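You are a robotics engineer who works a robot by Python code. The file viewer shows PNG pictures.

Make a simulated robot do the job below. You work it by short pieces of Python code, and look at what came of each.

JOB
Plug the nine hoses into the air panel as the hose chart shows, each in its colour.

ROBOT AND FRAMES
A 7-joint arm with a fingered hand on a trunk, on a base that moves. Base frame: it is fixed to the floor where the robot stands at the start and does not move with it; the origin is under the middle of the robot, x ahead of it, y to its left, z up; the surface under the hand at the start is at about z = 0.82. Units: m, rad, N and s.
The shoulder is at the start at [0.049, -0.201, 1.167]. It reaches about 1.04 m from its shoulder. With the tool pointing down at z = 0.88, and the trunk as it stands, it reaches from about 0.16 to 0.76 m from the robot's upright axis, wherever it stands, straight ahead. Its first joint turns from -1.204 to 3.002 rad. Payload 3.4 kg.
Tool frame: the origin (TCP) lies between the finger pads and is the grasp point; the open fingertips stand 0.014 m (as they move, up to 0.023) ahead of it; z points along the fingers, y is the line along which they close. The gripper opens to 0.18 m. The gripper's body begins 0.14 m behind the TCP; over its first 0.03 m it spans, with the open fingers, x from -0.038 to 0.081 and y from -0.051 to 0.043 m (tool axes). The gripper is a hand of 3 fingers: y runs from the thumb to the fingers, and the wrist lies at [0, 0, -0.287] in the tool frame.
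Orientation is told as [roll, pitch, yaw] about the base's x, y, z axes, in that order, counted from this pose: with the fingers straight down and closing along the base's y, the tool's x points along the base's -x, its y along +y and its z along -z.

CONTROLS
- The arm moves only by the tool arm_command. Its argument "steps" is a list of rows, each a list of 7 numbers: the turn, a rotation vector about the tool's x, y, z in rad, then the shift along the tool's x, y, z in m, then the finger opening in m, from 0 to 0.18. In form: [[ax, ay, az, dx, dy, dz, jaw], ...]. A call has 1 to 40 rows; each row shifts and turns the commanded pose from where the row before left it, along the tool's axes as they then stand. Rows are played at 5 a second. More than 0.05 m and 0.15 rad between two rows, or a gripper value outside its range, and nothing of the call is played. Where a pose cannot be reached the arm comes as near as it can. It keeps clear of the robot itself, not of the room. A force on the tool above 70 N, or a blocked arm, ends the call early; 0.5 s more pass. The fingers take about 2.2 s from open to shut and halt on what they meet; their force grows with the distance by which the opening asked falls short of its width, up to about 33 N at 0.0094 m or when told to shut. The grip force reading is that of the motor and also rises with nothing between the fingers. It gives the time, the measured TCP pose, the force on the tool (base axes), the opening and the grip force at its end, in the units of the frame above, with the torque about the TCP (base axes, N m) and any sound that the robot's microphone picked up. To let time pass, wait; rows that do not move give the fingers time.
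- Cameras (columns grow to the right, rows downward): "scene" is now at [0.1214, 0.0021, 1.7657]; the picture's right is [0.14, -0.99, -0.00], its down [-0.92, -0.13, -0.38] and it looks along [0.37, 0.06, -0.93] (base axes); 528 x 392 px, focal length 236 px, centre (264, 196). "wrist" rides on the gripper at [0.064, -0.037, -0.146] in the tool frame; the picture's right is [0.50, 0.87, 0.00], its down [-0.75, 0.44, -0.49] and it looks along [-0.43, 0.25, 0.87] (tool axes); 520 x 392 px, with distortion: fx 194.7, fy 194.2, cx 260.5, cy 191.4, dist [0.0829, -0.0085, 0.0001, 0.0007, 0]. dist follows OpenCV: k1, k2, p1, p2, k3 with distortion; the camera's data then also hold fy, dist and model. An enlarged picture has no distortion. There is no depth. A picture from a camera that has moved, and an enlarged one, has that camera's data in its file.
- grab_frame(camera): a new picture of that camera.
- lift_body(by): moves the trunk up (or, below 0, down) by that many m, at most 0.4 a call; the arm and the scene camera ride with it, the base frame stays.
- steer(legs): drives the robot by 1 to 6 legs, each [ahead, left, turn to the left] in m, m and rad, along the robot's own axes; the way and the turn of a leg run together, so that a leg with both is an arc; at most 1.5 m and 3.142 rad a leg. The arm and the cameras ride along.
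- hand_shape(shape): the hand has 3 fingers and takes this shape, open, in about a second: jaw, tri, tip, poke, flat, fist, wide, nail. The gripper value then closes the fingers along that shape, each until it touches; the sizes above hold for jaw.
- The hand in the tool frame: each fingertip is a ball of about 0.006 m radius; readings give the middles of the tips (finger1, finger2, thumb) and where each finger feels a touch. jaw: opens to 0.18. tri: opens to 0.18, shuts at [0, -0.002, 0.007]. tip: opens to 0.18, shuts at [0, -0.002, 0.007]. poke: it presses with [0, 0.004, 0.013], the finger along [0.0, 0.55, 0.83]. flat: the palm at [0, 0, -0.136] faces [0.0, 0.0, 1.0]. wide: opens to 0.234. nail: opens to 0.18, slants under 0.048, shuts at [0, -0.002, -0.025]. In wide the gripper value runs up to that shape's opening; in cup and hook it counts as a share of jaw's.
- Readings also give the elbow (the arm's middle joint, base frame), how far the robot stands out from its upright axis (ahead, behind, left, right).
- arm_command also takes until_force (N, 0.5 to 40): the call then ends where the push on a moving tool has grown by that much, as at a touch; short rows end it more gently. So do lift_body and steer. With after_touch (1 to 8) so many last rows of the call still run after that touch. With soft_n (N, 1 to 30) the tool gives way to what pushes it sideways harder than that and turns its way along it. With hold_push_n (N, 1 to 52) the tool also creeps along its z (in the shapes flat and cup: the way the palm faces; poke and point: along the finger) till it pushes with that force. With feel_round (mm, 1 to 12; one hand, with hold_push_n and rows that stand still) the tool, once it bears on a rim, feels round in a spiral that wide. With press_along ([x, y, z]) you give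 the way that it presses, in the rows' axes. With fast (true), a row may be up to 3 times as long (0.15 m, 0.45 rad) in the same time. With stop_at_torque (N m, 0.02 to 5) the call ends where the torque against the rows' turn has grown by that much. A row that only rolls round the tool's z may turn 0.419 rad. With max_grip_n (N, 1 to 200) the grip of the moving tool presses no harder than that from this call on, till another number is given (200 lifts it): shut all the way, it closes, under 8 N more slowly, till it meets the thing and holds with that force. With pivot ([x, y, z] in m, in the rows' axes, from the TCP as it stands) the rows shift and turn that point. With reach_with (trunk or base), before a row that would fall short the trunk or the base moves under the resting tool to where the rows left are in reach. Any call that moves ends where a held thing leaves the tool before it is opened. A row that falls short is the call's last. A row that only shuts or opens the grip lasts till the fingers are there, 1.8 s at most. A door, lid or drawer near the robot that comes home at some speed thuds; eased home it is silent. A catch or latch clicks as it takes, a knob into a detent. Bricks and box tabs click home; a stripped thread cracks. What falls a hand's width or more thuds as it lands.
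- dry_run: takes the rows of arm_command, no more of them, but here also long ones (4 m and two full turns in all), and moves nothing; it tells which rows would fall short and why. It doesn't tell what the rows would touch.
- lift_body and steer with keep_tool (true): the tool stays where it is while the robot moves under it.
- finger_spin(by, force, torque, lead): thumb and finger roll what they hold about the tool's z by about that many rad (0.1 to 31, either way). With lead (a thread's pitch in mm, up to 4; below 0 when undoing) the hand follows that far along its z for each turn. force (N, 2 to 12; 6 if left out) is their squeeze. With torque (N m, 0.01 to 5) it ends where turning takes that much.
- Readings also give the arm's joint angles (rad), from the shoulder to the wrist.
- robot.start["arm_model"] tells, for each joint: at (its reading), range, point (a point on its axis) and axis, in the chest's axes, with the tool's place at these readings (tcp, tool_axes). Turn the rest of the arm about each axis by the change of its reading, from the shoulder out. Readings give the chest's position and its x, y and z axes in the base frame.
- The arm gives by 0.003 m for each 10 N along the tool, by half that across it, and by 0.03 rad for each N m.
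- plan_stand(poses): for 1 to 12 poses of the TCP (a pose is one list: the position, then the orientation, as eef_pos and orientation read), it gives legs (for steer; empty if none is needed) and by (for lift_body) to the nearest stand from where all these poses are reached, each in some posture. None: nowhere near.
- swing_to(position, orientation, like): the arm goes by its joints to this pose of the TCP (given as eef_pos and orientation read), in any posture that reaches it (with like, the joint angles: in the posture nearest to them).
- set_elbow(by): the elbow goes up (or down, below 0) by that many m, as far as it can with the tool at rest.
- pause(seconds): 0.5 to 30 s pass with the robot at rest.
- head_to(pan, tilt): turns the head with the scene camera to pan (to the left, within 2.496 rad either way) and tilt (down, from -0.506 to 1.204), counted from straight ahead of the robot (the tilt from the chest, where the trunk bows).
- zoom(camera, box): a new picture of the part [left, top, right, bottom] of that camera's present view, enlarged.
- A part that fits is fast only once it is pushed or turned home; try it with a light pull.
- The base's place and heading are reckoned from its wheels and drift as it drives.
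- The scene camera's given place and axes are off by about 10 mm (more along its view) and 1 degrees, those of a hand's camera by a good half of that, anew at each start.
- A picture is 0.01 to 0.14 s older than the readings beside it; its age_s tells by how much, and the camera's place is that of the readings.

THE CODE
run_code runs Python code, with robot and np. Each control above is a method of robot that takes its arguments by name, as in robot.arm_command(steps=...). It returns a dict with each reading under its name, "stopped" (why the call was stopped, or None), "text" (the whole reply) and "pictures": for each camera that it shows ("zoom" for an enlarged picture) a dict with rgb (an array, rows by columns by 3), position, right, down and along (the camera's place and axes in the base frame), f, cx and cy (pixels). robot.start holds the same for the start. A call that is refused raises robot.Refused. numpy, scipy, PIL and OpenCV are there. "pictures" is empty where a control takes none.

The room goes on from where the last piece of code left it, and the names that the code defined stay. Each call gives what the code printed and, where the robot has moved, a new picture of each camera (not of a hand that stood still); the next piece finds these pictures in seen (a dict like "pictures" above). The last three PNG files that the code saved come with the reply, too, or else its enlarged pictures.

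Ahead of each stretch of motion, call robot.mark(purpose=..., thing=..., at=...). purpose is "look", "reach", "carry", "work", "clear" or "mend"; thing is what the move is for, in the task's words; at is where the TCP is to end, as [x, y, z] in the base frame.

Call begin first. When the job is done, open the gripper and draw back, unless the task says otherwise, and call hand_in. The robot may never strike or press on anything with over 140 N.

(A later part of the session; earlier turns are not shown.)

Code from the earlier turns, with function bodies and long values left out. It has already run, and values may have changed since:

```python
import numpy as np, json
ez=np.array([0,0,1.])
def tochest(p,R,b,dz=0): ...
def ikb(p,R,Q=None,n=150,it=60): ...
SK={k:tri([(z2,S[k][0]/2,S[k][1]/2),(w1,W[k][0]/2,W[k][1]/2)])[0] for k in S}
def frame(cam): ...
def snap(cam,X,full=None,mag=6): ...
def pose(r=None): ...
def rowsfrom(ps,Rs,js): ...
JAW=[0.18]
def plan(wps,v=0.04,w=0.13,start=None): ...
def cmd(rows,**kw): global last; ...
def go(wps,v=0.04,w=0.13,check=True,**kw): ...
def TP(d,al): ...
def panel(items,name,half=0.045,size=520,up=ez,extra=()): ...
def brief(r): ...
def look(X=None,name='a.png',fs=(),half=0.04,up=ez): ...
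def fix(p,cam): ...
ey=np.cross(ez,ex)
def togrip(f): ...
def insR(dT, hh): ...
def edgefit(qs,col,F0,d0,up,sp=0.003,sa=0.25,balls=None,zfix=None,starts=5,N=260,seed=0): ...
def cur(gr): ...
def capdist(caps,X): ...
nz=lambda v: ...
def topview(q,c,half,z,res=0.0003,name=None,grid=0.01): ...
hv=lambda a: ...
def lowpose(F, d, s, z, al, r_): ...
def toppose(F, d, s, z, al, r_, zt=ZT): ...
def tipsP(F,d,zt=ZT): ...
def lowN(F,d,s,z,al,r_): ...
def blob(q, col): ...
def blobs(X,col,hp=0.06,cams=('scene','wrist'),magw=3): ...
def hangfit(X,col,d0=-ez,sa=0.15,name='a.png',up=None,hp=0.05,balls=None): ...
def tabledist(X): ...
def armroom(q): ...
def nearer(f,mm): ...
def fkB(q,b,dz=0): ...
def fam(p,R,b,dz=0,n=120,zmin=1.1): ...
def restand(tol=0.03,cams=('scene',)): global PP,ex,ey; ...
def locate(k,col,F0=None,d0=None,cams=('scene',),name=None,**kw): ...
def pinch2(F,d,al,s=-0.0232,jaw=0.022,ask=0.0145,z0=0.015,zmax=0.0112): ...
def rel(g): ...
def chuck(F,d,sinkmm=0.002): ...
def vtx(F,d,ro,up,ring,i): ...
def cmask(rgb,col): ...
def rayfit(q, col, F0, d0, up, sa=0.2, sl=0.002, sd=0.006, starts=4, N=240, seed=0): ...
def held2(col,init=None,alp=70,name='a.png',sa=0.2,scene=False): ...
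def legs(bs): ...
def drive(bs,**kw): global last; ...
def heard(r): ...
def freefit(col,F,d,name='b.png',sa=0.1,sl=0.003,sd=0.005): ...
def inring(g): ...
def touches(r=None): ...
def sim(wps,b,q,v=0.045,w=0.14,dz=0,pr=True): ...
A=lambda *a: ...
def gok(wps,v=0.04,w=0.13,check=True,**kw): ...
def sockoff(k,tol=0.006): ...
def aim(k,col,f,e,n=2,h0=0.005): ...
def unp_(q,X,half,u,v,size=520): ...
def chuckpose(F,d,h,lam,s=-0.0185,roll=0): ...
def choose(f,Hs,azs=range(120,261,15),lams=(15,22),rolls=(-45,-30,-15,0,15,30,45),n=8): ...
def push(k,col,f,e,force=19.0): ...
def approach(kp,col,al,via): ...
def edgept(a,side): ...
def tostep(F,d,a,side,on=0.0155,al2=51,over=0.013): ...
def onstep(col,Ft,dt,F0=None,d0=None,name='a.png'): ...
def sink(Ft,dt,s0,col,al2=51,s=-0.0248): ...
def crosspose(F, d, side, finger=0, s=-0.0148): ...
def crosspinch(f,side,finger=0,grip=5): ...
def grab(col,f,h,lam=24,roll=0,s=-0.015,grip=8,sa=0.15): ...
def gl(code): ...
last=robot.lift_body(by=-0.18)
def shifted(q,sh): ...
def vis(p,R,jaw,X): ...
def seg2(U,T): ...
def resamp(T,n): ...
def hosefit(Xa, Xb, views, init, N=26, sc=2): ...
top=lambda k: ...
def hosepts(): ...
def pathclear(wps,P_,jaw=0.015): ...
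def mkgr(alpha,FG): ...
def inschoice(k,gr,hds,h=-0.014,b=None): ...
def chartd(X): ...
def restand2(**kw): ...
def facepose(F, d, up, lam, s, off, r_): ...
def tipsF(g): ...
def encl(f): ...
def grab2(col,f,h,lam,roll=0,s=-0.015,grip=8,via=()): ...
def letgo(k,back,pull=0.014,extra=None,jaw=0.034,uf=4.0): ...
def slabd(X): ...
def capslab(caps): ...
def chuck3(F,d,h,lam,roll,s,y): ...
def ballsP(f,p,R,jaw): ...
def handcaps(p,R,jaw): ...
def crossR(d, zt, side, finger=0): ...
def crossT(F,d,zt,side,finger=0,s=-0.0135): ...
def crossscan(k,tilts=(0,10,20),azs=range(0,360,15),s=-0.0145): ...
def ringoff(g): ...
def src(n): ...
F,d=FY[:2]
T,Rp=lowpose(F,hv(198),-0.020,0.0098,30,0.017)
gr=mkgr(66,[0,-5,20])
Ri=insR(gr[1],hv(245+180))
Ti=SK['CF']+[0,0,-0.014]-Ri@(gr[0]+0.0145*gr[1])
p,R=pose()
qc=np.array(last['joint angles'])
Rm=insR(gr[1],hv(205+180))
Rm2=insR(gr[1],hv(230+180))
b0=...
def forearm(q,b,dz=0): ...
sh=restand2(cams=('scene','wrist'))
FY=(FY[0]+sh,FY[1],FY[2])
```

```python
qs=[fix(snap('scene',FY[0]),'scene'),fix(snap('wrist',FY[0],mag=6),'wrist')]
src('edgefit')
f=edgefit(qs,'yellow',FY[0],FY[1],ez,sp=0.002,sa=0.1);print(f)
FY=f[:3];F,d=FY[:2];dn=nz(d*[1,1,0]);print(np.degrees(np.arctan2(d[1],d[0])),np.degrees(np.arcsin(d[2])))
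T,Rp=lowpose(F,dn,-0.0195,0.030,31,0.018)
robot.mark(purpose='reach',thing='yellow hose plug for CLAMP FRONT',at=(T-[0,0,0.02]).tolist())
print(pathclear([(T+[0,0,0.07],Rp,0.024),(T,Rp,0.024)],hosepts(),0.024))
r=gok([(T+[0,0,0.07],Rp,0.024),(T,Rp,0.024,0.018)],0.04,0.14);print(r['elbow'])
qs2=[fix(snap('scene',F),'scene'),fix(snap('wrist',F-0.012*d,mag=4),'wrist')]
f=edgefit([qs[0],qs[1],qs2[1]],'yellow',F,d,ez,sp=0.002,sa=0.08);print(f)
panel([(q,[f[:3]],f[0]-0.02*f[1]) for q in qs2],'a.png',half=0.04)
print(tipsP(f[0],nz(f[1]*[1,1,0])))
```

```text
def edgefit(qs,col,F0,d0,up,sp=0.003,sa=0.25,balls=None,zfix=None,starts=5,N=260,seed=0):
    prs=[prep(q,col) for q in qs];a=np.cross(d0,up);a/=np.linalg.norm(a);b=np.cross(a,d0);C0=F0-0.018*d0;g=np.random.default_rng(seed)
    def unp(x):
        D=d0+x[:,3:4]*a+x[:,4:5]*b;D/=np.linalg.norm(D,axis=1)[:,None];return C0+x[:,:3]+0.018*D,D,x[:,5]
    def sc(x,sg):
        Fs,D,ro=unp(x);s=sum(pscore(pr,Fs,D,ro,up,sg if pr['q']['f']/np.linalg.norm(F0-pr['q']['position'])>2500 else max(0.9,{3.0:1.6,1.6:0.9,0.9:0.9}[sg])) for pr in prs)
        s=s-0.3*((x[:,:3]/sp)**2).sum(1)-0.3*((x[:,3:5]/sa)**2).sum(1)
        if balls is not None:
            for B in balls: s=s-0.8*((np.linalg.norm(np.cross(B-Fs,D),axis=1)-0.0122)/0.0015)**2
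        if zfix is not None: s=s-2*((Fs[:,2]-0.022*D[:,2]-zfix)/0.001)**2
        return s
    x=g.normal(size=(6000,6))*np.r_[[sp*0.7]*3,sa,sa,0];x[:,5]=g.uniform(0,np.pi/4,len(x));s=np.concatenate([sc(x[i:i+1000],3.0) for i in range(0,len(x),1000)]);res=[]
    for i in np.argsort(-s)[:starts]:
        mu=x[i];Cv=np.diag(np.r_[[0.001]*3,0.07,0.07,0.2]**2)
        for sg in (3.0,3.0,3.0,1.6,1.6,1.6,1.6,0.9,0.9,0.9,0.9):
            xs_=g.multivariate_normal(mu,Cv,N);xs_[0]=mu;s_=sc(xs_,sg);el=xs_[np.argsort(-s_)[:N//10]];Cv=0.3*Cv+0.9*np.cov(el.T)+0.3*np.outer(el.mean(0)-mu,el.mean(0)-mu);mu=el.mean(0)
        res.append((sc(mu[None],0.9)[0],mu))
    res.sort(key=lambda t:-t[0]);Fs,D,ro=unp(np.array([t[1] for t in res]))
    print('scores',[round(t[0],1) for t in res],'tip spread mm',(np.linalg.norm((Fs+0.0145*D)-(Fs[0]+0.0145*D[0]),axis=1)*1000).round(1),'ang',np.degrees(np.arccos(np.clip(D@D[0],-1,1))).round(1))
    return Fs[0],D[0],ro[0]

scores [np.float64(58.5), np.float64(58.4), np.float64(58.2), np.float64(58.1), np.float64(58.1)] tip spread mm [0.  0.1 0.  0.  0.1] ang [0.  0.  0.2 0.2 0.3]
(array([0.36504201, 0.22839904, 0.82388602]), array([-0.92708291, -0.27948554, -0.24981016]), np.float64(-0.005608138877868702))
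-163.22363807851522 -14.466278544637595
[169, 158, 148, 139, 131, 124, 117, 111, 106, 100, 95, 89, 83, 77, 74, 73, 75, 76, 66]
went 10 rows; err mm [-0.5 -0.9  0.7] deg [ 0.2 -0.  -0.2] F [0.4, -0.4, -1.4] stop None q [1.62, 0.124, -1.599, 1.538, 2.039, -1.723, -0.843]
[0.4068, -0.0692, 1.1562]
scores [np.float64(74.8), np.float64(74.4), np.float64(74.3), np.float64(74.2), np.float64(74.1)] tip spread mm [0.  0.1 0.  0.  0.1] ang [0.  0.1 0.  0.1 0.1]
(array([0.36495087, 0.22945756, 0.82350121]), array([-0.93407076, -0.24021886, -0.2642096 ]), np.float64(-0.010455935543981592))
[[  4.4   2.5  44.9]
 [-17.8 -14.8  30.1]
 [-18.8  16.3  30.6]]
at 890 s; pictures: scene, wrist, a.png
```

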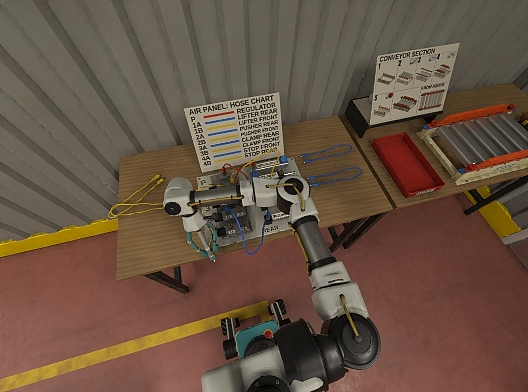

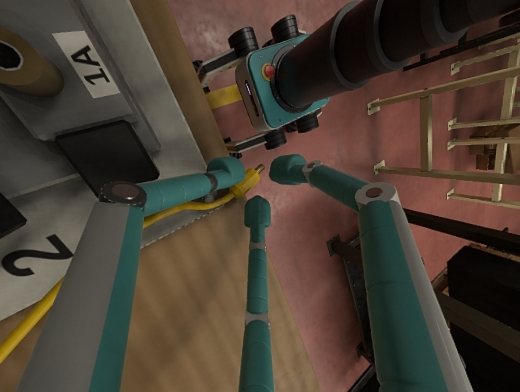

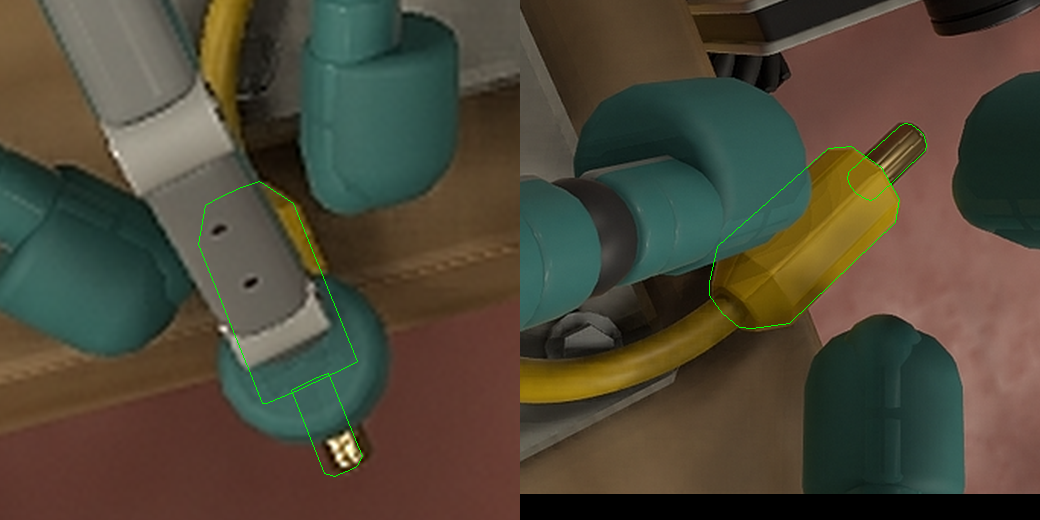

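```python
FY=f[:3];F,d=FY[:2];dn=nz(d*[1,1,0]);qc=np.array(last['joint angles']);b0=np.array(last['robot x, y, heading']);p,R=pose()
Ft=edgept(-0.02,1)+0.012*(-ey);T2,R2=lowpose(Ft,-ey,-0.021,0.0105,51,0.016)
print(Ft,T2)
for b in [b0,(-0.02,0.16,0.1),(0.0,0.2,0.1),(0.0,0.25,0.0)]:
    b=np.array(b);q=qc.copy()
    for t in np.linspace(0,1,12)[1:]:
        Q,e=ikb(*tochest(p,R,b0+t*(b-b0)),Q=q[None].copy(),it=15);q=Q[0]
    q=sim([(T2+[0,0.01,0.03],R2,0.022),(T2,R2,0.022)],b,q);print(b,forearm(q,b))
    q=sim([(T2+[0,0,0.06],R2,0),(A(0.5,0.25,1.05),Rm2,0),(A(0.62,0.14,1.12),Rm2,0),(Ti+[0,0,0.2],Ri,0),(Ti,Ri,0)],b,q)
print(robot.dry_run(steps=plan([(T2+[0,0.01,0.03],R2,0.022),(T2,R2,0.022)]))['text'])
topview(fix(frame('scene'),'scene'),(0.5,0.25),0.2,0.822,res=0.0005,name='a.png',grid=0.02)
```

```text
[0.44080503 0.23363293 0.8355    ] [0.43946795 0.25499659 0.84012241]
11 rows; end [ 1.7  -0.4  -2.    1.19  1.76 -2.01 -2.1   0.02  1.16] min margins [1.2  0.   0.56 0.87 0.8  0.   0.91] err 0.029 elbow 1.15
[-0.0468  0.102   0.096 ] (array([0.344, 0.116, 1.164]), array([0.419, 0.452, 1.033]), 156)
35 rows; end [ 1.76  0.97 -1.69  1.51  1.84 -1.18 -2.64  0.    1.19] min margins [0.84 0.   0.57 0.47 0.9  0.   0.36] err 0.022 elbow 1.19
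11 rows; end [ 1.76 -0.33 -2.06  1.39  1.87 -1.97 -1.98  0.    1.19] min margins [1.16 0.06 0.51 0.86 0.81 0.   1.02] err 0.0 elbow 1.15
[-0.02  0.16  0.1 ] (array([0.385, 0.152, 1.187]), array([0.425, 0.478, 1.021]), 162)
35 rows; end [ 1.79  1.1  -1.7   1.56  1.87 -1.2  -2.72  0.    1.19] min margins [0.82 0.09 0.55 0.3  0.87 0.   0.28] err 0.0 elbow 1.19
11 rows; end [ 1.76 -0.21 -2.02  1.6   1.86 -1.97 -1.87  0.    1.19] min margins [1.16 0.19 0.55 0.7  0.8  0.   1.14] err 0.0 elbow 1.15
[0.  0.2 0.1] (array([0.424, 0.15 , 1.19 ]), array([0.425, 0.478, 1.021]), 144)
35 rows; end [ 1.74  1.18 -1.64  1.58  1.86 -1.24 -2.78  0.    1.18] min margins [0.86 0.21 0.59 0.19 0.88 0.   0.22] err 0.0 elbow 1.18
11 rows; end [ 1.77 -0.19 -2.01  1.7   1.8  -1.97 -1.88  0.    1.19] min margins [1.16 0.21 0.55 0.68 0.82 0.   1.12] err 0.0 elbow 1.16
[0.   0.25 0.  ] (array([0.419, 0.151, 1.191]), array([0.425, 0.478, 1.021]), 147)
35 rows; end [ 1.67  1.05 -1.53  1.4   1.87 -1.32 -2.91  0.    1.17] min margins [0.91 0.23 0.6  0.2  0.93 0.   0.09] err 0.0 elbow 1.17
would fall short: row 7, 8, 9, 10, 11 (row 7: joint 2, 6 at its end (1 is at the shoulder); short by 0.006 m and 0.122 rad; no clear posture reaches the last pose from here; it does with the base 0.071 m ahead and 0.071 to the left; it does with the tool turned by [0.14, -0.14, 0.175] rad about the base axes; with reach_with the robot looks for a place from which the rows are in reach)
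fingertips at the last pose, as now bent (base frame): [[0.44, 0.239, 0.849], [0.423, 0.254, 0.827], [0.454, 0.257, 0.828]]
at 890 s; pictures: scene, wrist, a.png
```

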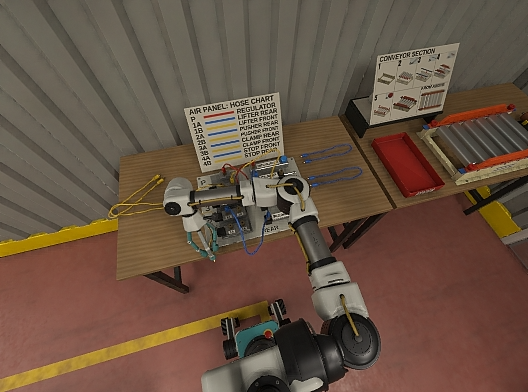

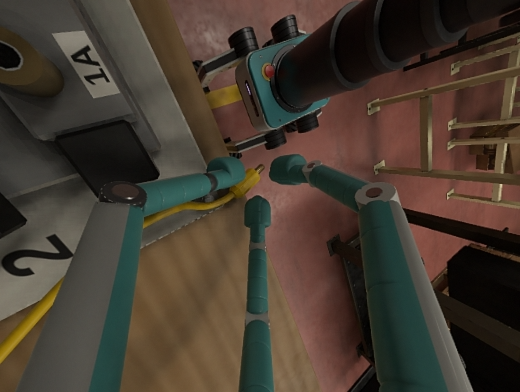

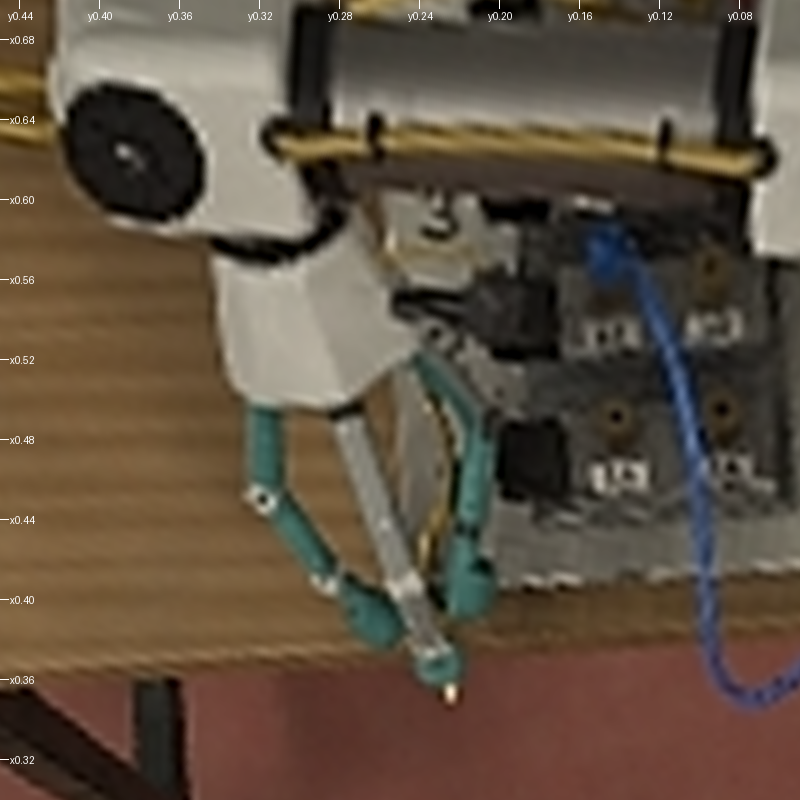

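```python
for b in [(0.0,0.26,0.1),(0.0,0.30,0.1),(0.0,0.34,0.1),(0.01,0.30,0.2),(-0.03,0.32,0.1)]:
    b=np.array(b);q=qc.copy()
    for t in np.linspace(0,1,12)[1:]:
        Q,e=ikb(*tochest(p,R,b0+t*(b-b0)),Q=q[None].copy(),it=15);q=Q[0]
    print(b,q.round(2),forearm(q,b))
    q=sim([(T2+[0,0.01,0.03],R2,0.022),(T2,R2,0.022)],b,q);print(forearm(q,b))
    for hd in (225,245):
        Ri=insR(gr[1],hv(hd+180));Ti=SK['CF']+[0,0,-0.014]-Ri@(gr[0]+0.0145*gr[1])
        sim([(T2+[0,0,0.06],R2,0),(A(0.5,0.25,1.05),Rm2,0),(A(0.62,0.14,1.12),Rm2,0),(Ti+[0,0,0.2],Ri,0),(Ti,Ri,0)],b,q)
```

```text
[0.   0.26 0.1 ] [ 1.65  0.56 -1.62  2.01  2.04 -1.69 -0.81] (array([ 0.427, -0.076,  1.158]), array([0.521, 0.276, 1.106]), 59)
11 rows; end [ 1.76 -0.05 -2.01  1.79  1.81 -1.98 -1.81  0.    1.19] min margins [1.16 0.35 0.56 0.58 0.81 0.   1.19] err 0.0 elbow 1.16
(array([0.443, 0.151, 1.191]), array([0.425, 0.478, 1.021]), 137)
35 rows; end [ 1.75  1.29 -1.66  1.64  1.74 -1.17 -2.46  0.    1.18] min margins [0.89 0.37 0.6  0.13 0.92 0.   0.55] err 0.0 elbow 1.18
35 rows; end [ 1.71  1.2  -1.59  1.44  1.89 -1.31 -2.93  0.    1.17] min margins [0.89 0.37 0.6  0.13 0.92 0.   0.07] err 0.0 elbow 1.17
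[0.  0.3 0.1] [ 1.65  0.66 -1.63  2.07  2.03 -1.7  -0.86] (array([ 0.411, -0.071,  1.16 ]), array([0.521, 0.276, 1.106]), 64)
11 rows; end [ 1.76  0.05 -2.01  1.91  1.78 -1.98 -1.79  0.    1.19] min margins [1.16 0.45 0.55 0.52 0.83 0.   1.21] err 0.0 elbow 1.16
(array([0.45 , 0.152, 1.191]), array([0.425, 0.478, 1.021]), 135)
35 rows; end [ 1.75  1.3  -1.65  1.55  1.78 -1.19 -2.57  0.    1.18] min margins [0.89 0.47 0.59 0.11 0.94 0.   0.44] err 0.0 elbow 1.18
35 rows; end [ 1.45  1.19 -1.21  1.34  1.78 -1.45 -3.    0.    1.14] min margins [0.89 0.47 0.59 0.11 0.94 0.   0.  ] err 0.0 elbow 1.14
[0.   0.34 0.1 ] [ 1.66  0.76 -1.64  2.11  2.02 -1.72 -0.91] (array([ 0.392, -0.064,  1.162]), array([0.521, 0.276, 1.106]), 72)
11 rows; end [ 1.77  0.16 -2.03  2.01  1.74 -1.98 -1.78  0.    1.19] min margins [1.16 0.55 0.54 0.47 0.84 0.   1.22] err 0.0 elbow 1.16
(array([0.453, 0.152, 1.191]), array([0.425, 0.478, 1.021]), 135)
35 rows; end [ 1.76  1.31 -1.65  1.45  1.82 -1.22 -2.68  0.    1.18] min margins [0.87 0.57 0.58 0.1  0.97 0.   0.32] err 0.0 elbow 1.18
35 rows; end [ 1.12  1.13 -0.69  1.31  1.57 -1.62 -3.    0.02  1.09] min margins [0.87 0.57 0.58 0.1  0.95 0.   0.  ] err 0.016 elbow 1.09
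[0.01 0.3  0.2 ] [ 1.65  0.8  -1.64  2.17  2.04 -1.67 -0.8 ] (array([ 0.433, -0.077,  1.161]), array([0.521, 0.276, 1.106]), 59)
11 rows; end [ 1.75  0.17 -2.01  2.    1.81 -1.98 -1.7   0.    1.19] min margins [1.17 0.57 0.56 0.42 0.82 0.   1.3 ] err 0.0 elbow 1.16
(array([0.48 , 0.154, 1.188]), array([0.425, 0.478, 1.021]), 125)
35 rows; end [ 1.83  1.48 -1.73  1.65  1.77 -1.2  -2.55  0.    1.17] min margins [0.84 0.58 0.6  0.02 0.91 0.   0.45] err 0.0 elbow 1.17
35 rows; end [ 1.63  1.39 -1.48  1.45  1.88 -1.36 -3.    0.    1.17] min margins [0.84 0.58 0.6  0.02 0.91 0.   0.  ] err 0.0 elbow 1.17
[-0.03  0.32  0.1 ] [ 1.65  0.68 -1.63  1.99  2.02 -1.74 -0.94] (array([ 0.377, -0.059,  1.161]), array([0.521, 0.276, 1.106]), 77)
11 rows; end [ 1.77  0.1  -2.04  1.88  1.72 -1.98 -1.87  0.    1.19] min margins [1.16 0.5  0.53 0.59 0.85 0.   1.13] err 0.0 elbow 1.16
(array([0.422, 0.152, 1.192]), array([0.425, 0.478, 1.021]), 147)
35 rows; end [ 1.74  1.22 -1.64  1.37  1.82 -1.21 -2.67  0.    1.18] min margins [0.89 0.52 0.57 0.19 0.99 0.   0.33] err 0.0 elbow 1.18
35 rows; end [ 1.24  1.07 -0.83  1.23  1.57 -1.59 -3.    0.02  1.1 ] min margins [0.89 0.52 0.57 0.19 0.96 0.   0.  ] err 0.016 elbow 1.1
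at 890 s; pictures: none, as the robot has not moved
```

```python
robot.mark(purpose='reach',thing='yellow hose plug for CLAMP FRONT',at=(T).tolist())
drive([[0.0,0.26,0.1]],keep_tool=True,until_force=6)
sh=restand2(cams=('scene','wrist'));print(sh)
F,d=FY[0]+sh,FY[1]
qs2=[fix(snap('scene',F),'scene'),fix(snap('wrist',F-0.012*d,mag=4),'wrist')]
f=edgefit(qs2,'yellow',F,d,ez,sp=0.002,sa=0.03,zfix=F[2]-0.022*d[2]);print(f)
panel([(q,[f[:3]],f[0]-0.02*f[1]) for q in qs2],'a.png',half=0.04)
print(tipsP(f[0],nz(f[1]*[1,1,0])))
Ft=edgept(-0.02,1)+0.012*(-ey);T2,R2=lowpose(Ft,-ey,-0.021,0.0105,51,0.016)
print(robot.dry_run(steps=plan([(T2+[0,0.01,0.03],R2,0.022),(T2,R2,0.022)]))['text'],last['joint angles'],last['elbow'])
```

```text
base [0.0034, 0.2572, 0.096] None tcp [0.3808, 0.2275, 0.8607] g 0.1 0.0229
scene 2B [ 0.6 -1.7] 0.82 | scene 1A [ 0.6 -1.7] 0.8 | scene CF [ 0.4 -1.8] 0.81 | 
rms mm 0.054 max 0.36 cal [[ 1.9 -4.2  5.6  6.4  3.7  3.4]
 [ 0.4  1.1  1.9 -3.9  9.7 -6.6]] sd wrist [0.3 0.3 0.6 0.5 0.5 0.7] stands [[  3.8  -5.1 -13.1]
 [  3.4  -2.5  -8.5]
 [  2.8  -2.2  -8.7]
 [  2.9  -2.2  -8.7]
 [  3.8  -3.3 -10.5]
 [ -1.1  -5.5 -12. ]
 [ -4.6  -2.1  -8.1]
 [ -2.8  -3.   -5.5]
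 [ -0.2  -4.5  -7.3]
 [ -2.4  -2.7 -11.5]
 [ -4.8  -0.2  -7.1]
 [ -2.4   5.6   1.7]
 [ -2.4   2.   -2.7]
 [ -2.3   1.3  -2.6]
 [ -1.4   2.1  -1.5]
 [ -1.9   3.2  -1.1]
 [ -0.6   2.9   2.3]
 [ -1.    2.3   1.4]
 [ -2.6   2.2  -0.4]
 [ -0.4   1.9   1.6]] sd sock [0.76 0.74 0.52]
panel shift mm [ 0.5 -1.8] deg -0.06 3
[ 0.00050636 -0.00184097 -0.00000458]
scores [np.float64(27.0), np.float64(26.9), np.float64(26.8), np.float64(26.6), np.float64(26.6)] tip spread mm [0.  0.  0.1 0.1 0.1] ang [0.  0.  0.1 0.2 0.1]
(array([0.36590447, 0.22761197, 0.82232811]), array([-0.93129448, -0.24400389, -0.27046754]), np.float64(0.7110702348101362))
[[  4.5   4.9  45.3]
 [-18.  -12.1  30.6]
 [-18.5  19.   30.9]]
every row is in reach
fingertips at the last pose, as now bent (base frame): [[0.442, 0.237, 0.849], [0.425, 0.253, 0.827], [0.456, 0.255, 0.828]] [1.653, 0.559, -1.635, 2.028, 2.047, -1.667, -0.801] [0.4283, -0.081, 1.1645]
at 894 s; pictures: scene, wrist, a.png
```

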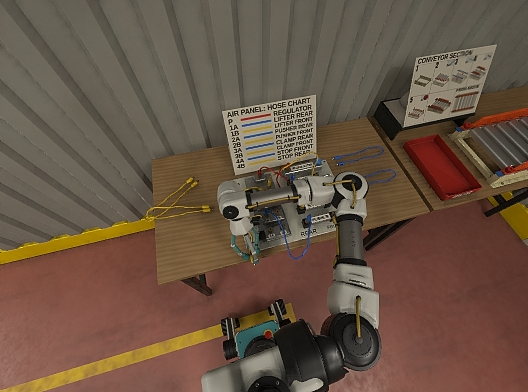

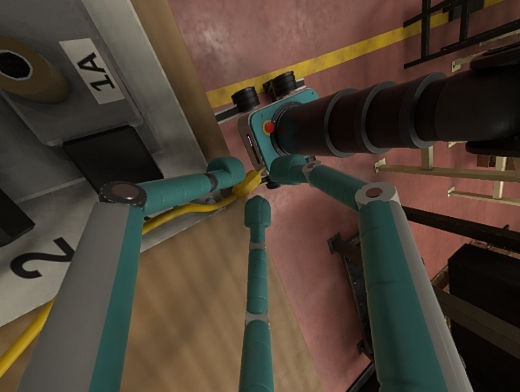

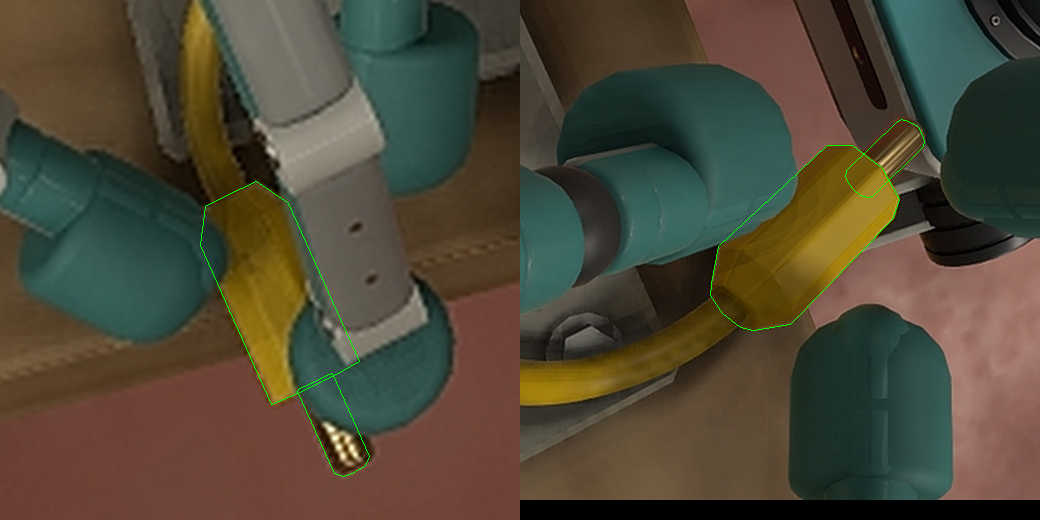

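```python
FY=f[:3];F,d=FY[:2];dn=hv(193)
ok=pinch2(F,dn,32,s=-0.0205,jaw=0.024,zmax=0.0125);print(ok,touches())
g=freefit('yellow',F,d,name=None,sa=0.1);print(encl(g))
look(F-0.015*d,fs=[g],half=0.035)
```

```text
went 2 rows; err mm [ 0.3  0.6 -0.4] deg [ 0.   0.2 -0.2] F [-0.1, 0.5, 0.4] stop None q [1.623, 0.555, -1.648, 2.0, 2.032, -1.642, -0.777]
went 6 rows; err mm [0.6 0.9 7.7] deg [ 0.3  0.7 -0.4] F [-1.2, 2.3, 0.2] stop stopped in row 5: the force on the tool changed by as much as was asked; the commanded pose now lies on the row's line, as far along as the tool got q [1.62, 0.552, -1.651, 2.005, 2.019, -1.642, -0.773]
  p [0.3827, 0.2322, 0.8414] F [-1.2, 2.3, 0.2] T [-0.06, -0.09, 0.1] w 0.0224 g 0.1
  tipsG [[-0.5, -18.1, 6.7], [15.8, 9.2, 7.5], [-15.2, 8.7, 7.3]]
  touchG [None, None, [-48.1, 27.1, -46.2]]
  > stopped in row 5: the force on the tool changed by as much as was asked; the commanded pose now lies on the row's line, as far along as the tool got
[[  1.5  -0.1  26.1]
 [-21.3 -16.5  11.1]
 [-21.1  14.6  11.8]]
  p [0.3822, 0.231, 0.8392] F [0.6, 0.5, -0.1] T [-0.02, -0.01, 0.04] w 0.0183 g 4.5
  tipsG [[-0.4, -8.1, 5.4], [12.7, 5.2, 5.6], [-12.2, 6.8, 5.4]]
  > mean force: [0.05, 0.98, 0.69]
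  touchG [None, [8.0, 5.9, 5.5], [-7.5, 7.0, 5.7]]
[[ -6.9   0.8  19.9]
 [-18.1 -12.3  12.6]
 [-19.6  12.6  12.1]]
True 2
scores [23.2, 23.0, 20.4] ang [0.  0.1 0.4] F [0.3648 0.2252 0.8222] d [-0.9  -0.25 -0.35] moved [-1.1 -2.5 -0.1]
-1.4
at 897 s; pictures: scene, wrist, a.png
```

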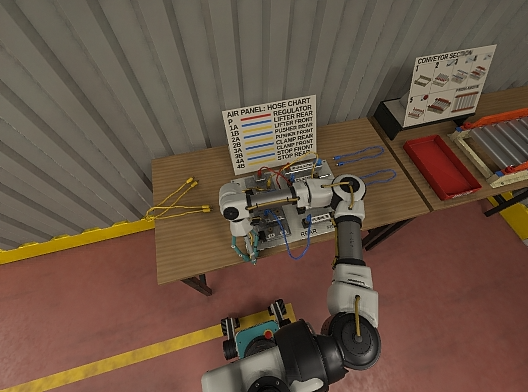

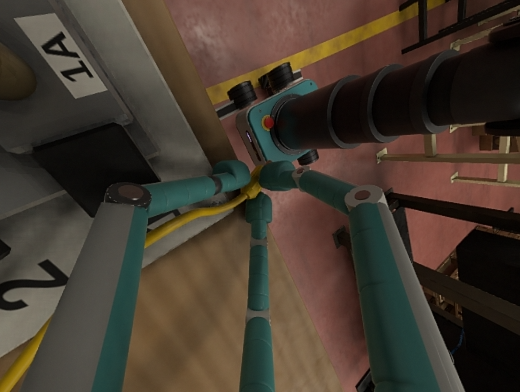

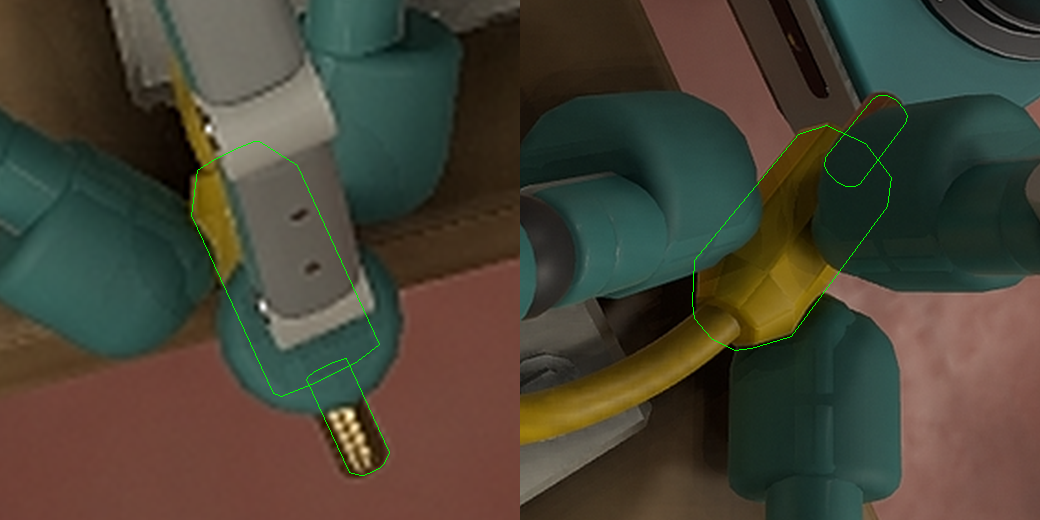

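```python
gr0=togrip(g)
Ft,dt,s0=tostep(g[0]+0.0015*dn,dn,-0.02,1,on=0.0125,over=0.002)
print(tipsP(Ft,dt),s0)
g=onstep('yellow',Ft,dt,*cur(gr0));print(encl(g),tipsP(g[0],nz(g[1]*[1,1,0])))
```

```text
went 21 rows; err mm [ 0.2  1.1 -1.3] deg [-0.2 -0.1  0. ] F [1.1, 0.4, -0.3] stop None q [1.883, -0.131, -2.114, 1.796, 1.922, -1.829, -1.845]
  p [0.4386, 0.2548, 0.8473] F [1.1, 0.4, -0.3] T [-0.01, 0.01, -0.03] w 0.0167 g 4.2
  tipsG [[-0.4, -8.1, 5.4], [11.9, 4.4, 6.5], [-12.2, 6.8, 5.4]]
  touchG [None, [7.3, 5.4, 7.4], [-6.9, 6.4, 6.1]]
[[-14.2  -1.1  31.2]
 [-21.2 -13.4  20.8]
 [-23.6  10.7  19.6]] -0.02195
scores [18.6, 15.5, 6.1] ang [0.  1.1 0.9] F [0.4424 0.2312 0.8338] d [ 0.16 -0.98 -0.11] moved [ 0.7 -1.  -3.3]
plug along, left, up mm [ 0.2  0.9 -1.5] yaw 5.6 pitch -6.5
-2.6 [[-14.5  -0.6  31.2]
 [-22.7 -12.1  20.8]
 [-22.7  12.1  19.6]]
at 902 s; pictures: scene, wrist, a.png
```

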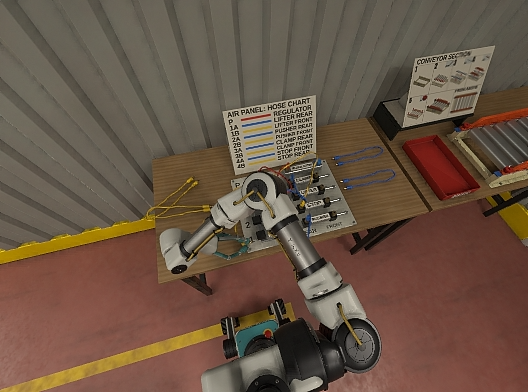

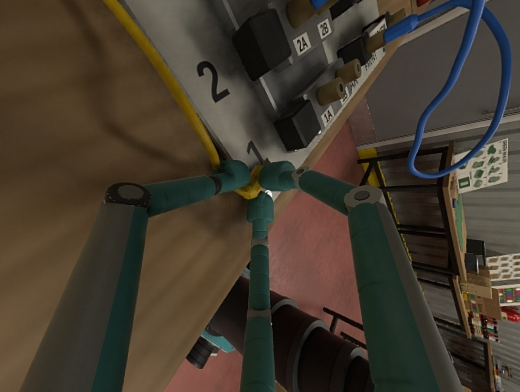

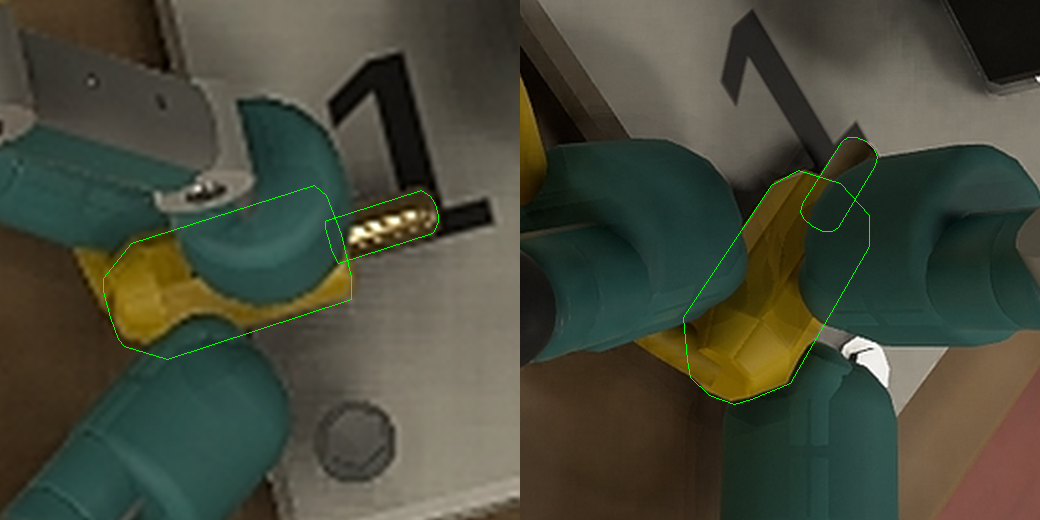

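```python
p,R=pose()
robot.mark(purpose='reach',thing='yellow hose plug, all round',at=(p-[0,0,0.01]).tolist())
r=cmd(rowsfrom([p,p-[0,0,0.002]],[R,R],[0,JAW[0]]));
r=go([(p-[0,0,0.013]-0.0025*dt,R,None)],v=0.0015,until_force=6,max_grip_n=1.5,check=False);brief(r)
print(tipsP(Ft,dt))
g=onstep('yellow',Ft,dt,g[0],g[1]);print(encl(g),tipsP(g[0],nz(g[1]*[1,1,0])))
```

```text
went 9 rows; err mm [-0.1 -2.3  8.8] deg [-0.  0. -0.] F [0.8, -0.4, 1.2] stop stopped in row 6: the force on the tool changed by as much as was asked; the commanded pose now lies on the row's line, as far along as the tool got q [1.873, -0.133, -2.119, 1.792, 1.913, -1.827, -1.841]
  p [0.4383, 0.255, 0.8431] F [0.8, -0.4, 1.2] T [-0.01, 0.03, -0.04] w 0.0159 g 1.2
  tipsG [[0.9, -11.2, 6.2], [12.9, 4.2, 7.1], [-11.3, 6.4, 7.1]]
  touchG [[1.3, -6.6, 10.7], [8.5, 4.3, 7.0], [-6.8, 6.7, 7.2]]
  > stopped in row 6: the force on the tool changed by as much as was asked; the commanded pose now lies on the row's line, as far along as the tool got
[[-11.8  -2.7  28.8]
 [-20.9 -14.7  16.4]
 [-22.3   9.5  14.6]]
scores [20.7, 20.2, 20.1] ang [0.  0.3 0.3] F [0.44   0.2308 0.8342] d [ 0.13 -0.99  0.01] moved [-2.5 -0.5  0.2]
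plug along, left, up mm [-0.2 -1.2 -0.5] yaw 4.1 pitch 0.3
0.4 [[-11.7  -0.7  28.8]
 [-21.6 -12.   16.4]
 [-21.2  12.3  14.6]]
at 904 s; pictures: scene, wrist, a.png
```

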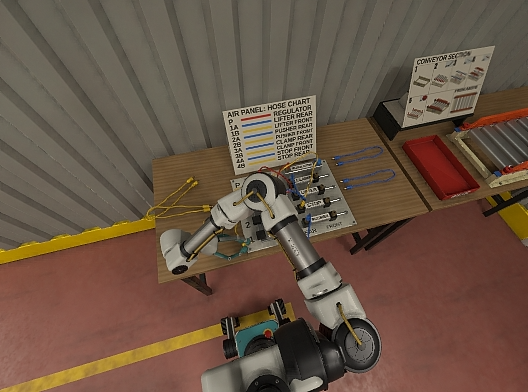

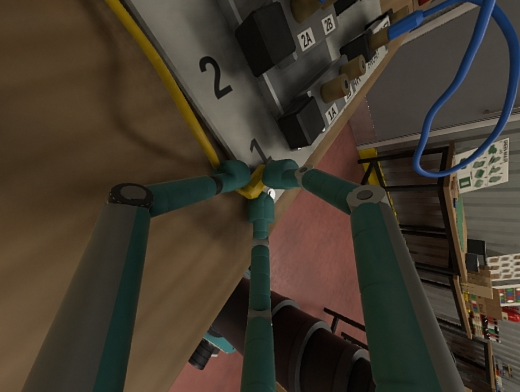

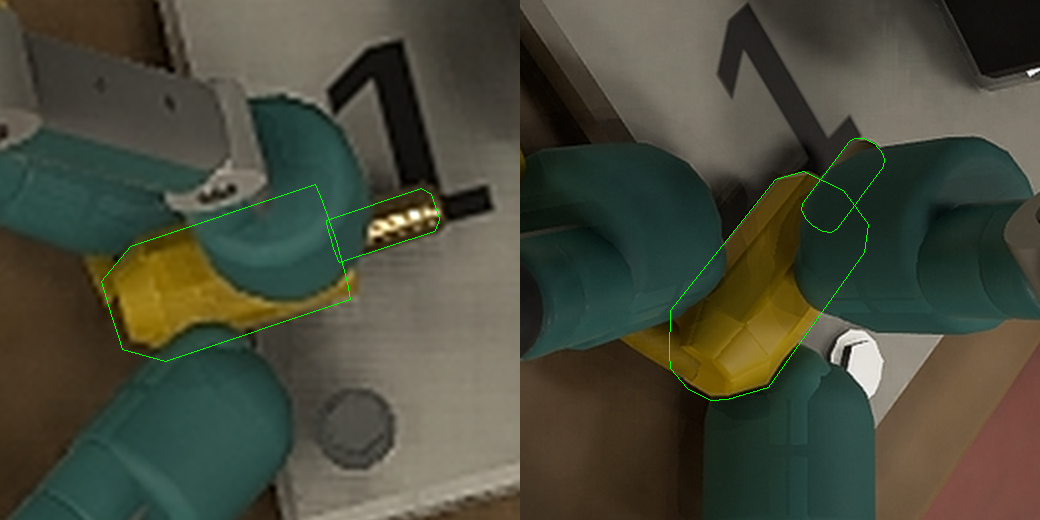

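```python
p,R=pose()
r=go([(p-[0,0,0.0075]-0.0015*dt,R,None)],v=0.001,until_force=9,check=False);brief(r)
print(tipsP(Ft,dt))
g=onstep('yellow',Ft,dt,g[0],g[1]);print(encl(g),tipsP(g[0],nz(g[1]*[1,1,0])))
```

```text
went 8 rows; err mm [-0.  -0.1  5.9] deg [ 0.4  0.  -0.1] F [0.1, 0.3, 3.6] stop stopped in row 8: the force on the tool changed by as much as was asked; the commanded pose now lies on the row's line, as far along as the tool got q [1.866, -0.14, -2.121, 1.784, 1.911, -1.834, -1.841]
  p [0.4382, 0.2564, 0.8415] F [0.1, 0.3, 3.6] T [-0.07, -0.01, 0.0] w 0.0151 g 1.8
  tipsG [[0.3, -13.5, 6.4], [12.5, 4.0, 8.0], [-11.3, 6.4, 7.1]]
  touchG [[0.5, -9.9, 10.1], [8.2, 3.7, 7.1], [-7.0, 5.4, 6.6]]
  > stopped in row 8: the force on the tool changed by as much as was asked; the commanded pose now lies on the row's line, as far along as the tool got
[[-11.7  -2.1  29. ]
 [-21.4 -14.3  14.4]
 [-23.6   9.5  13. ]]
scores [21.0, 21.0, 20.7] ang [0.  0.  0.5] F [0.4412 0.232  0.8346] d [ 0.12 -0.99  0.01] moved [ 0.8  0.4 -0.5]
plug along, left, up mm [-1.1 -0.  -0.3] yaw 3.2 pitch 0.5
2.3 [[-10.7  -1.5  29. ]
 [-21.  -13.1  14.4]
 [-21.9  10.7  13. ]]
at 906 s; pictures: scene, wrist, a.png
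```

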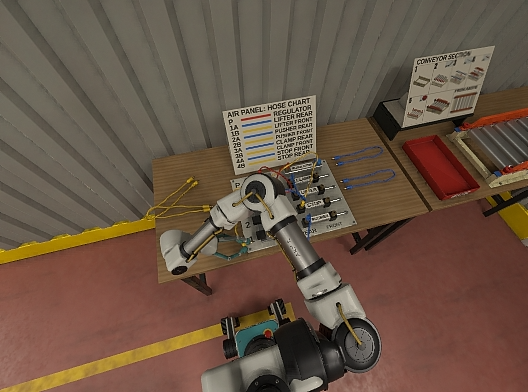

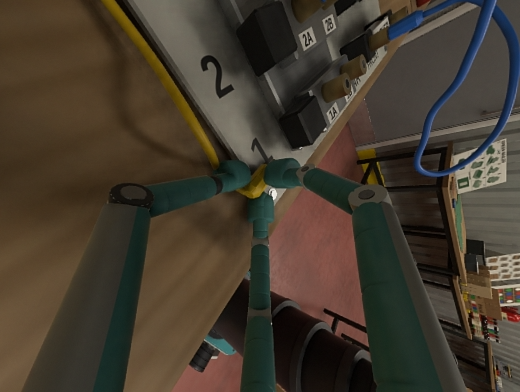

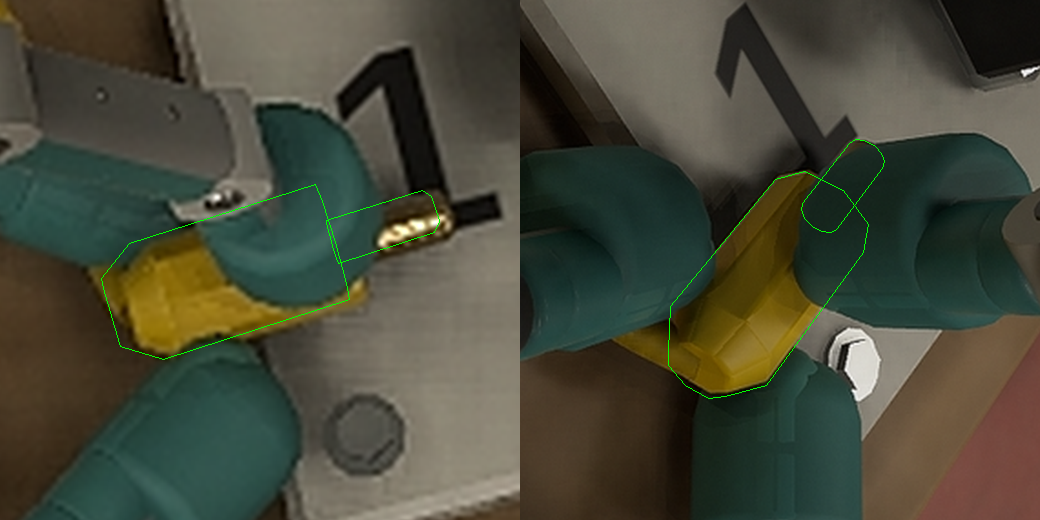

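```python
p,R=pose()
r=cmd(rowsfrom([p,p-[0,0,0.0015],p-[0,0,0.003],p-[0,0,0.0035]],[R]*4,[0,JAW[0],JAW[0],JAW[0]]));brief(r);print(tipsP(Ft,dt))
r=cmd([[0,0,0,0,0,0,0.0]],max_grip_n=6);brief(r);print(tipsP(Ft,dt))
f=held2('yellow',init=g[:2],scene=True);print(encl(f))
```

```text
p [0.4388, 0.2554, 0.8412] F [0.0, 0.9, 8.7] T [-0.1, -0.02, 0.0] w 0.0155 g 1.6
  tipsG [[0.4, -12.8, 6.4], [12.5, 4.0, 8.0], [-11.3, 6.4, 7.1]]
  touchG [[0.7, -12.3, 11.1], [8.1, 4.2, 6.8], [-6.7, 6.3, 6.6]]
[[-11.1  -1.6  28.2]
 [-20.3 -13.7  14.1]
 [-22.6  10.   12.8]]
  p [0.439, 0.2554, 0.8411] F [1.1, -0.2, 8.8] T [-0.13, -0.01, 0.02] w 0.0152 g 5.6
  tipsG [[0.4, -12.8, 6.4], [12.1, 3.4, 7.2], [-11.1, 6.0, 6.4]]
  > mean force: [0.0, 0.97, 9.45]
  touchG [[0.6, -11.6, 13.1], [8.0, 3.6, 6.8], [-7.3, 6.3, 6.8]]
[[-11.1  -1.4  28.1]
 [-20.5 -13.2  14.9]
 [-22.8  10.   13.4]]
scores [23.1, 23.0, 22.9, 22.4] ang [0.  0.1 0.  0.1] k 0.975 | tilt 90.3 G: F [-0.4 -9.9 21. ] alpha 51.1 side -2.7 ball dist [11.4 11.7 12.1] ball s [ -9.6 -19.7 -20.9]
2.5
at 908 s; pictures: scene, wrist, a.png
```

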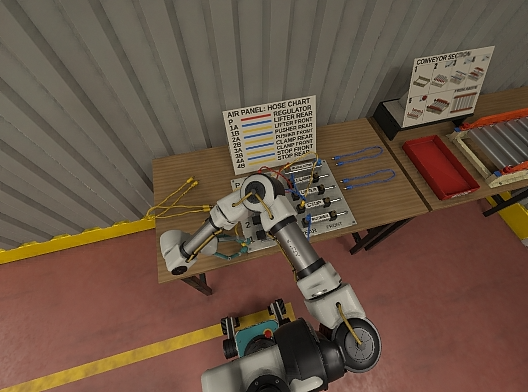

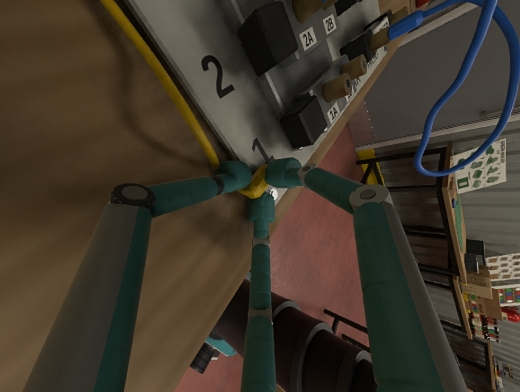

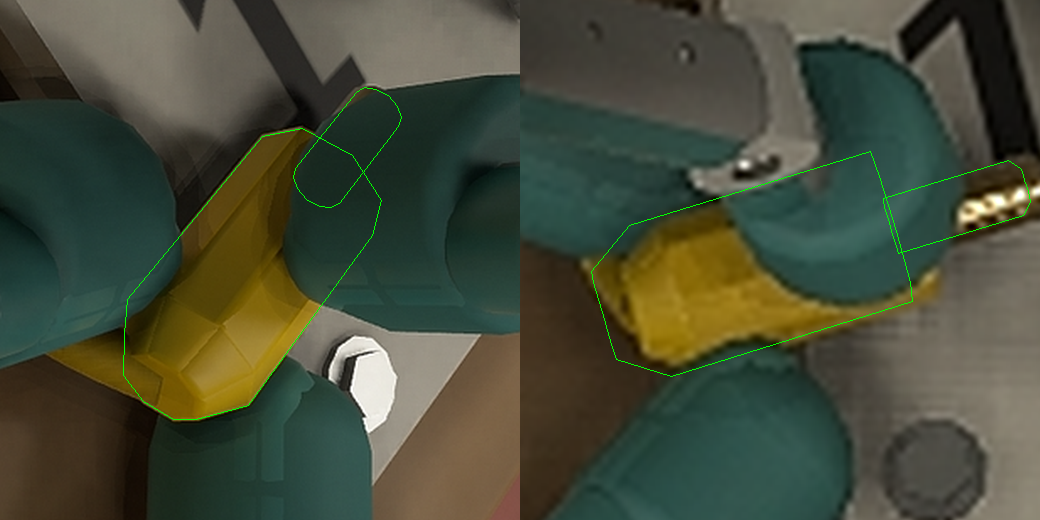

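```python
gr=togrip(f);p,R=pose()
robot.mark(purpose='carry',thing='yellow hose plug to CLAMP FRONT',at=(SK['CF']+[0,0,0.03]).tolist())
r=gok([(p+[0,0.004,0.022],TP(dt,np.radians(46)),0.0)],v=0.008,check=False,max_grip_n=7);brief(r)
f=held2('yellow',init=cur(gr),scene=True);print(encl(f))
```

```text
went 3 rows; err mm [-1.3 -2.4 -4.1] deg [-0.4 -0.1  0.3] F [-0.3, -1.4, 0.7] stop None q [1.974, -0.091, -2.093, 1.868, 1.953, -1.742, -1.854]
  p [0.4377, 0.257, 0.859] F [-0.3, -1.4, 0.7] T [0.01, -0.02, 0.0] w 0.0131 g 5.0
  tipsG [[-0.1, -10.4, 6.1], [12.3, 4.8, 6.5], [-11.5, 6.4, 6.9]]
  touchG [[-0.8, -5.6, 9.0], [7.5, 5.6, 6.8], [-6.4, 6.0, 6.1]]
scores [18.9, 18.9, 18.9, 18.8] ang [0.  0.2 0.2 0.1] k 0.97 | tilt 79.0 G: F [-0.8 -6.  25.4] alpha 56.6 side -2.6 ball dist [14.3 12.1 11.8] ball s [-13.7 -22.4 -21.8]
-0.6
at 909 s; pictures: scene, wrist, a.png
```

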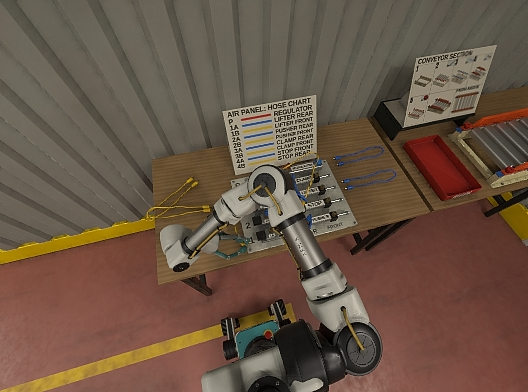

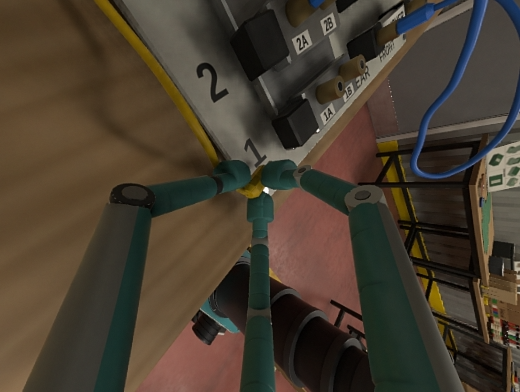

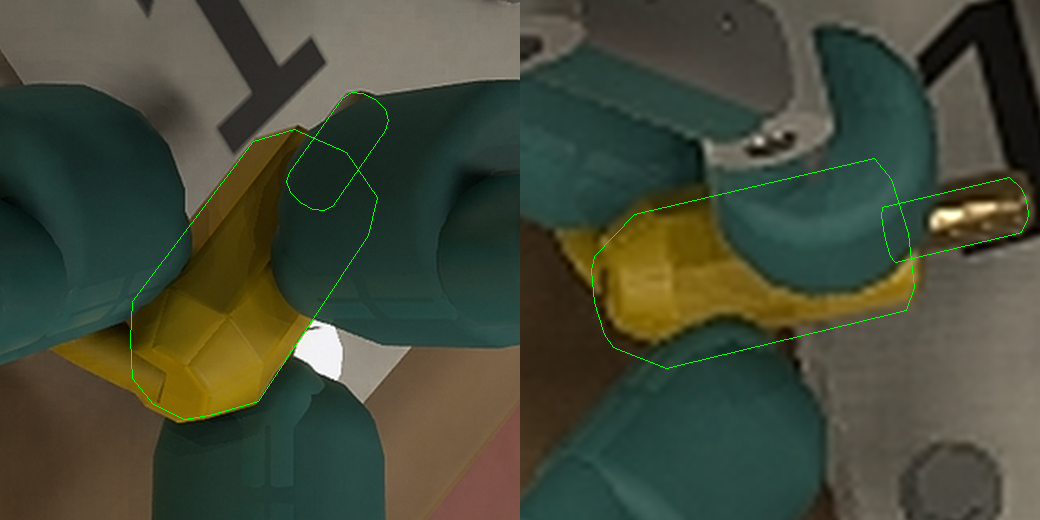

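```python
gr=togrip(f);p,R=pose()
Ft=edgept(-0.02,1)+0.0135*dt;R2=TP(dt,np.radians(52))
Tq=Ft-0.018*dt-R2@(gr[0]-0.018*gr[1])
robot.mark(purpose='mend',thing='yellow hose plug, grip it all round on the plate edge',at=Tq.tolist())
r=go([(Tq+[0,0,0.004],R2,None),(Tq-[0,0,0.001],R2,None)],v=0.004,until_force=3,check=False);brief(r)
print(tipsP(Ft,dt))
g=onstep('yellow',Ft,dt,*cur(gr));print(encl(g),tipsP(g[0],nz(g[1]*[1,1,0])))
```

```text
went 4 rows; err mm [-0.4  2.5  0. ] deg [ 0.  -0.1 -0.2] F [-0.5, -0.2, -0.8] stop None q [1.916, -0.171, -2.149, 1.777, 1.955, -1.808, -1.861]
  p [0.4398, 0.2568, 0.844] F [-0.5, -0.2, -0.8] T [-0.01, 0.01, 0.0] w 0.0131 g 4.8
  tipsG [[-0.1, -10.4, 6.1], [12.3, 4.8, 6.5], [-11.5, 6.4, 6.9]]
  touchG [[-0.6, -5.9, 8.6], [7.7, 4.4, 6.5], [-6.8, 7.3, 6.8]]
[[-15.2  -0.   29.5]
 [-24.2 -12.4  17.2]
 [-25.   11.3  15.7]]
scores [16.3, 16.3, 10.3] ang [0.  0.1 0.7] F [0.4414 0.2302 0.8329] d [ 0.09 -0.99 -0.09] moved [-0.7 -3.  -0.2]
plug along, left, up mm [-0.5  0.2 -1.7] yaw 1.7 pitch -5.1
0.5 [[-14.6   0.2  29.5]
 [-24.  -12.   17.2]
 [-24.1  11.8  15.7]]
at 910 s; pictures: scene, wrist, a.png
```

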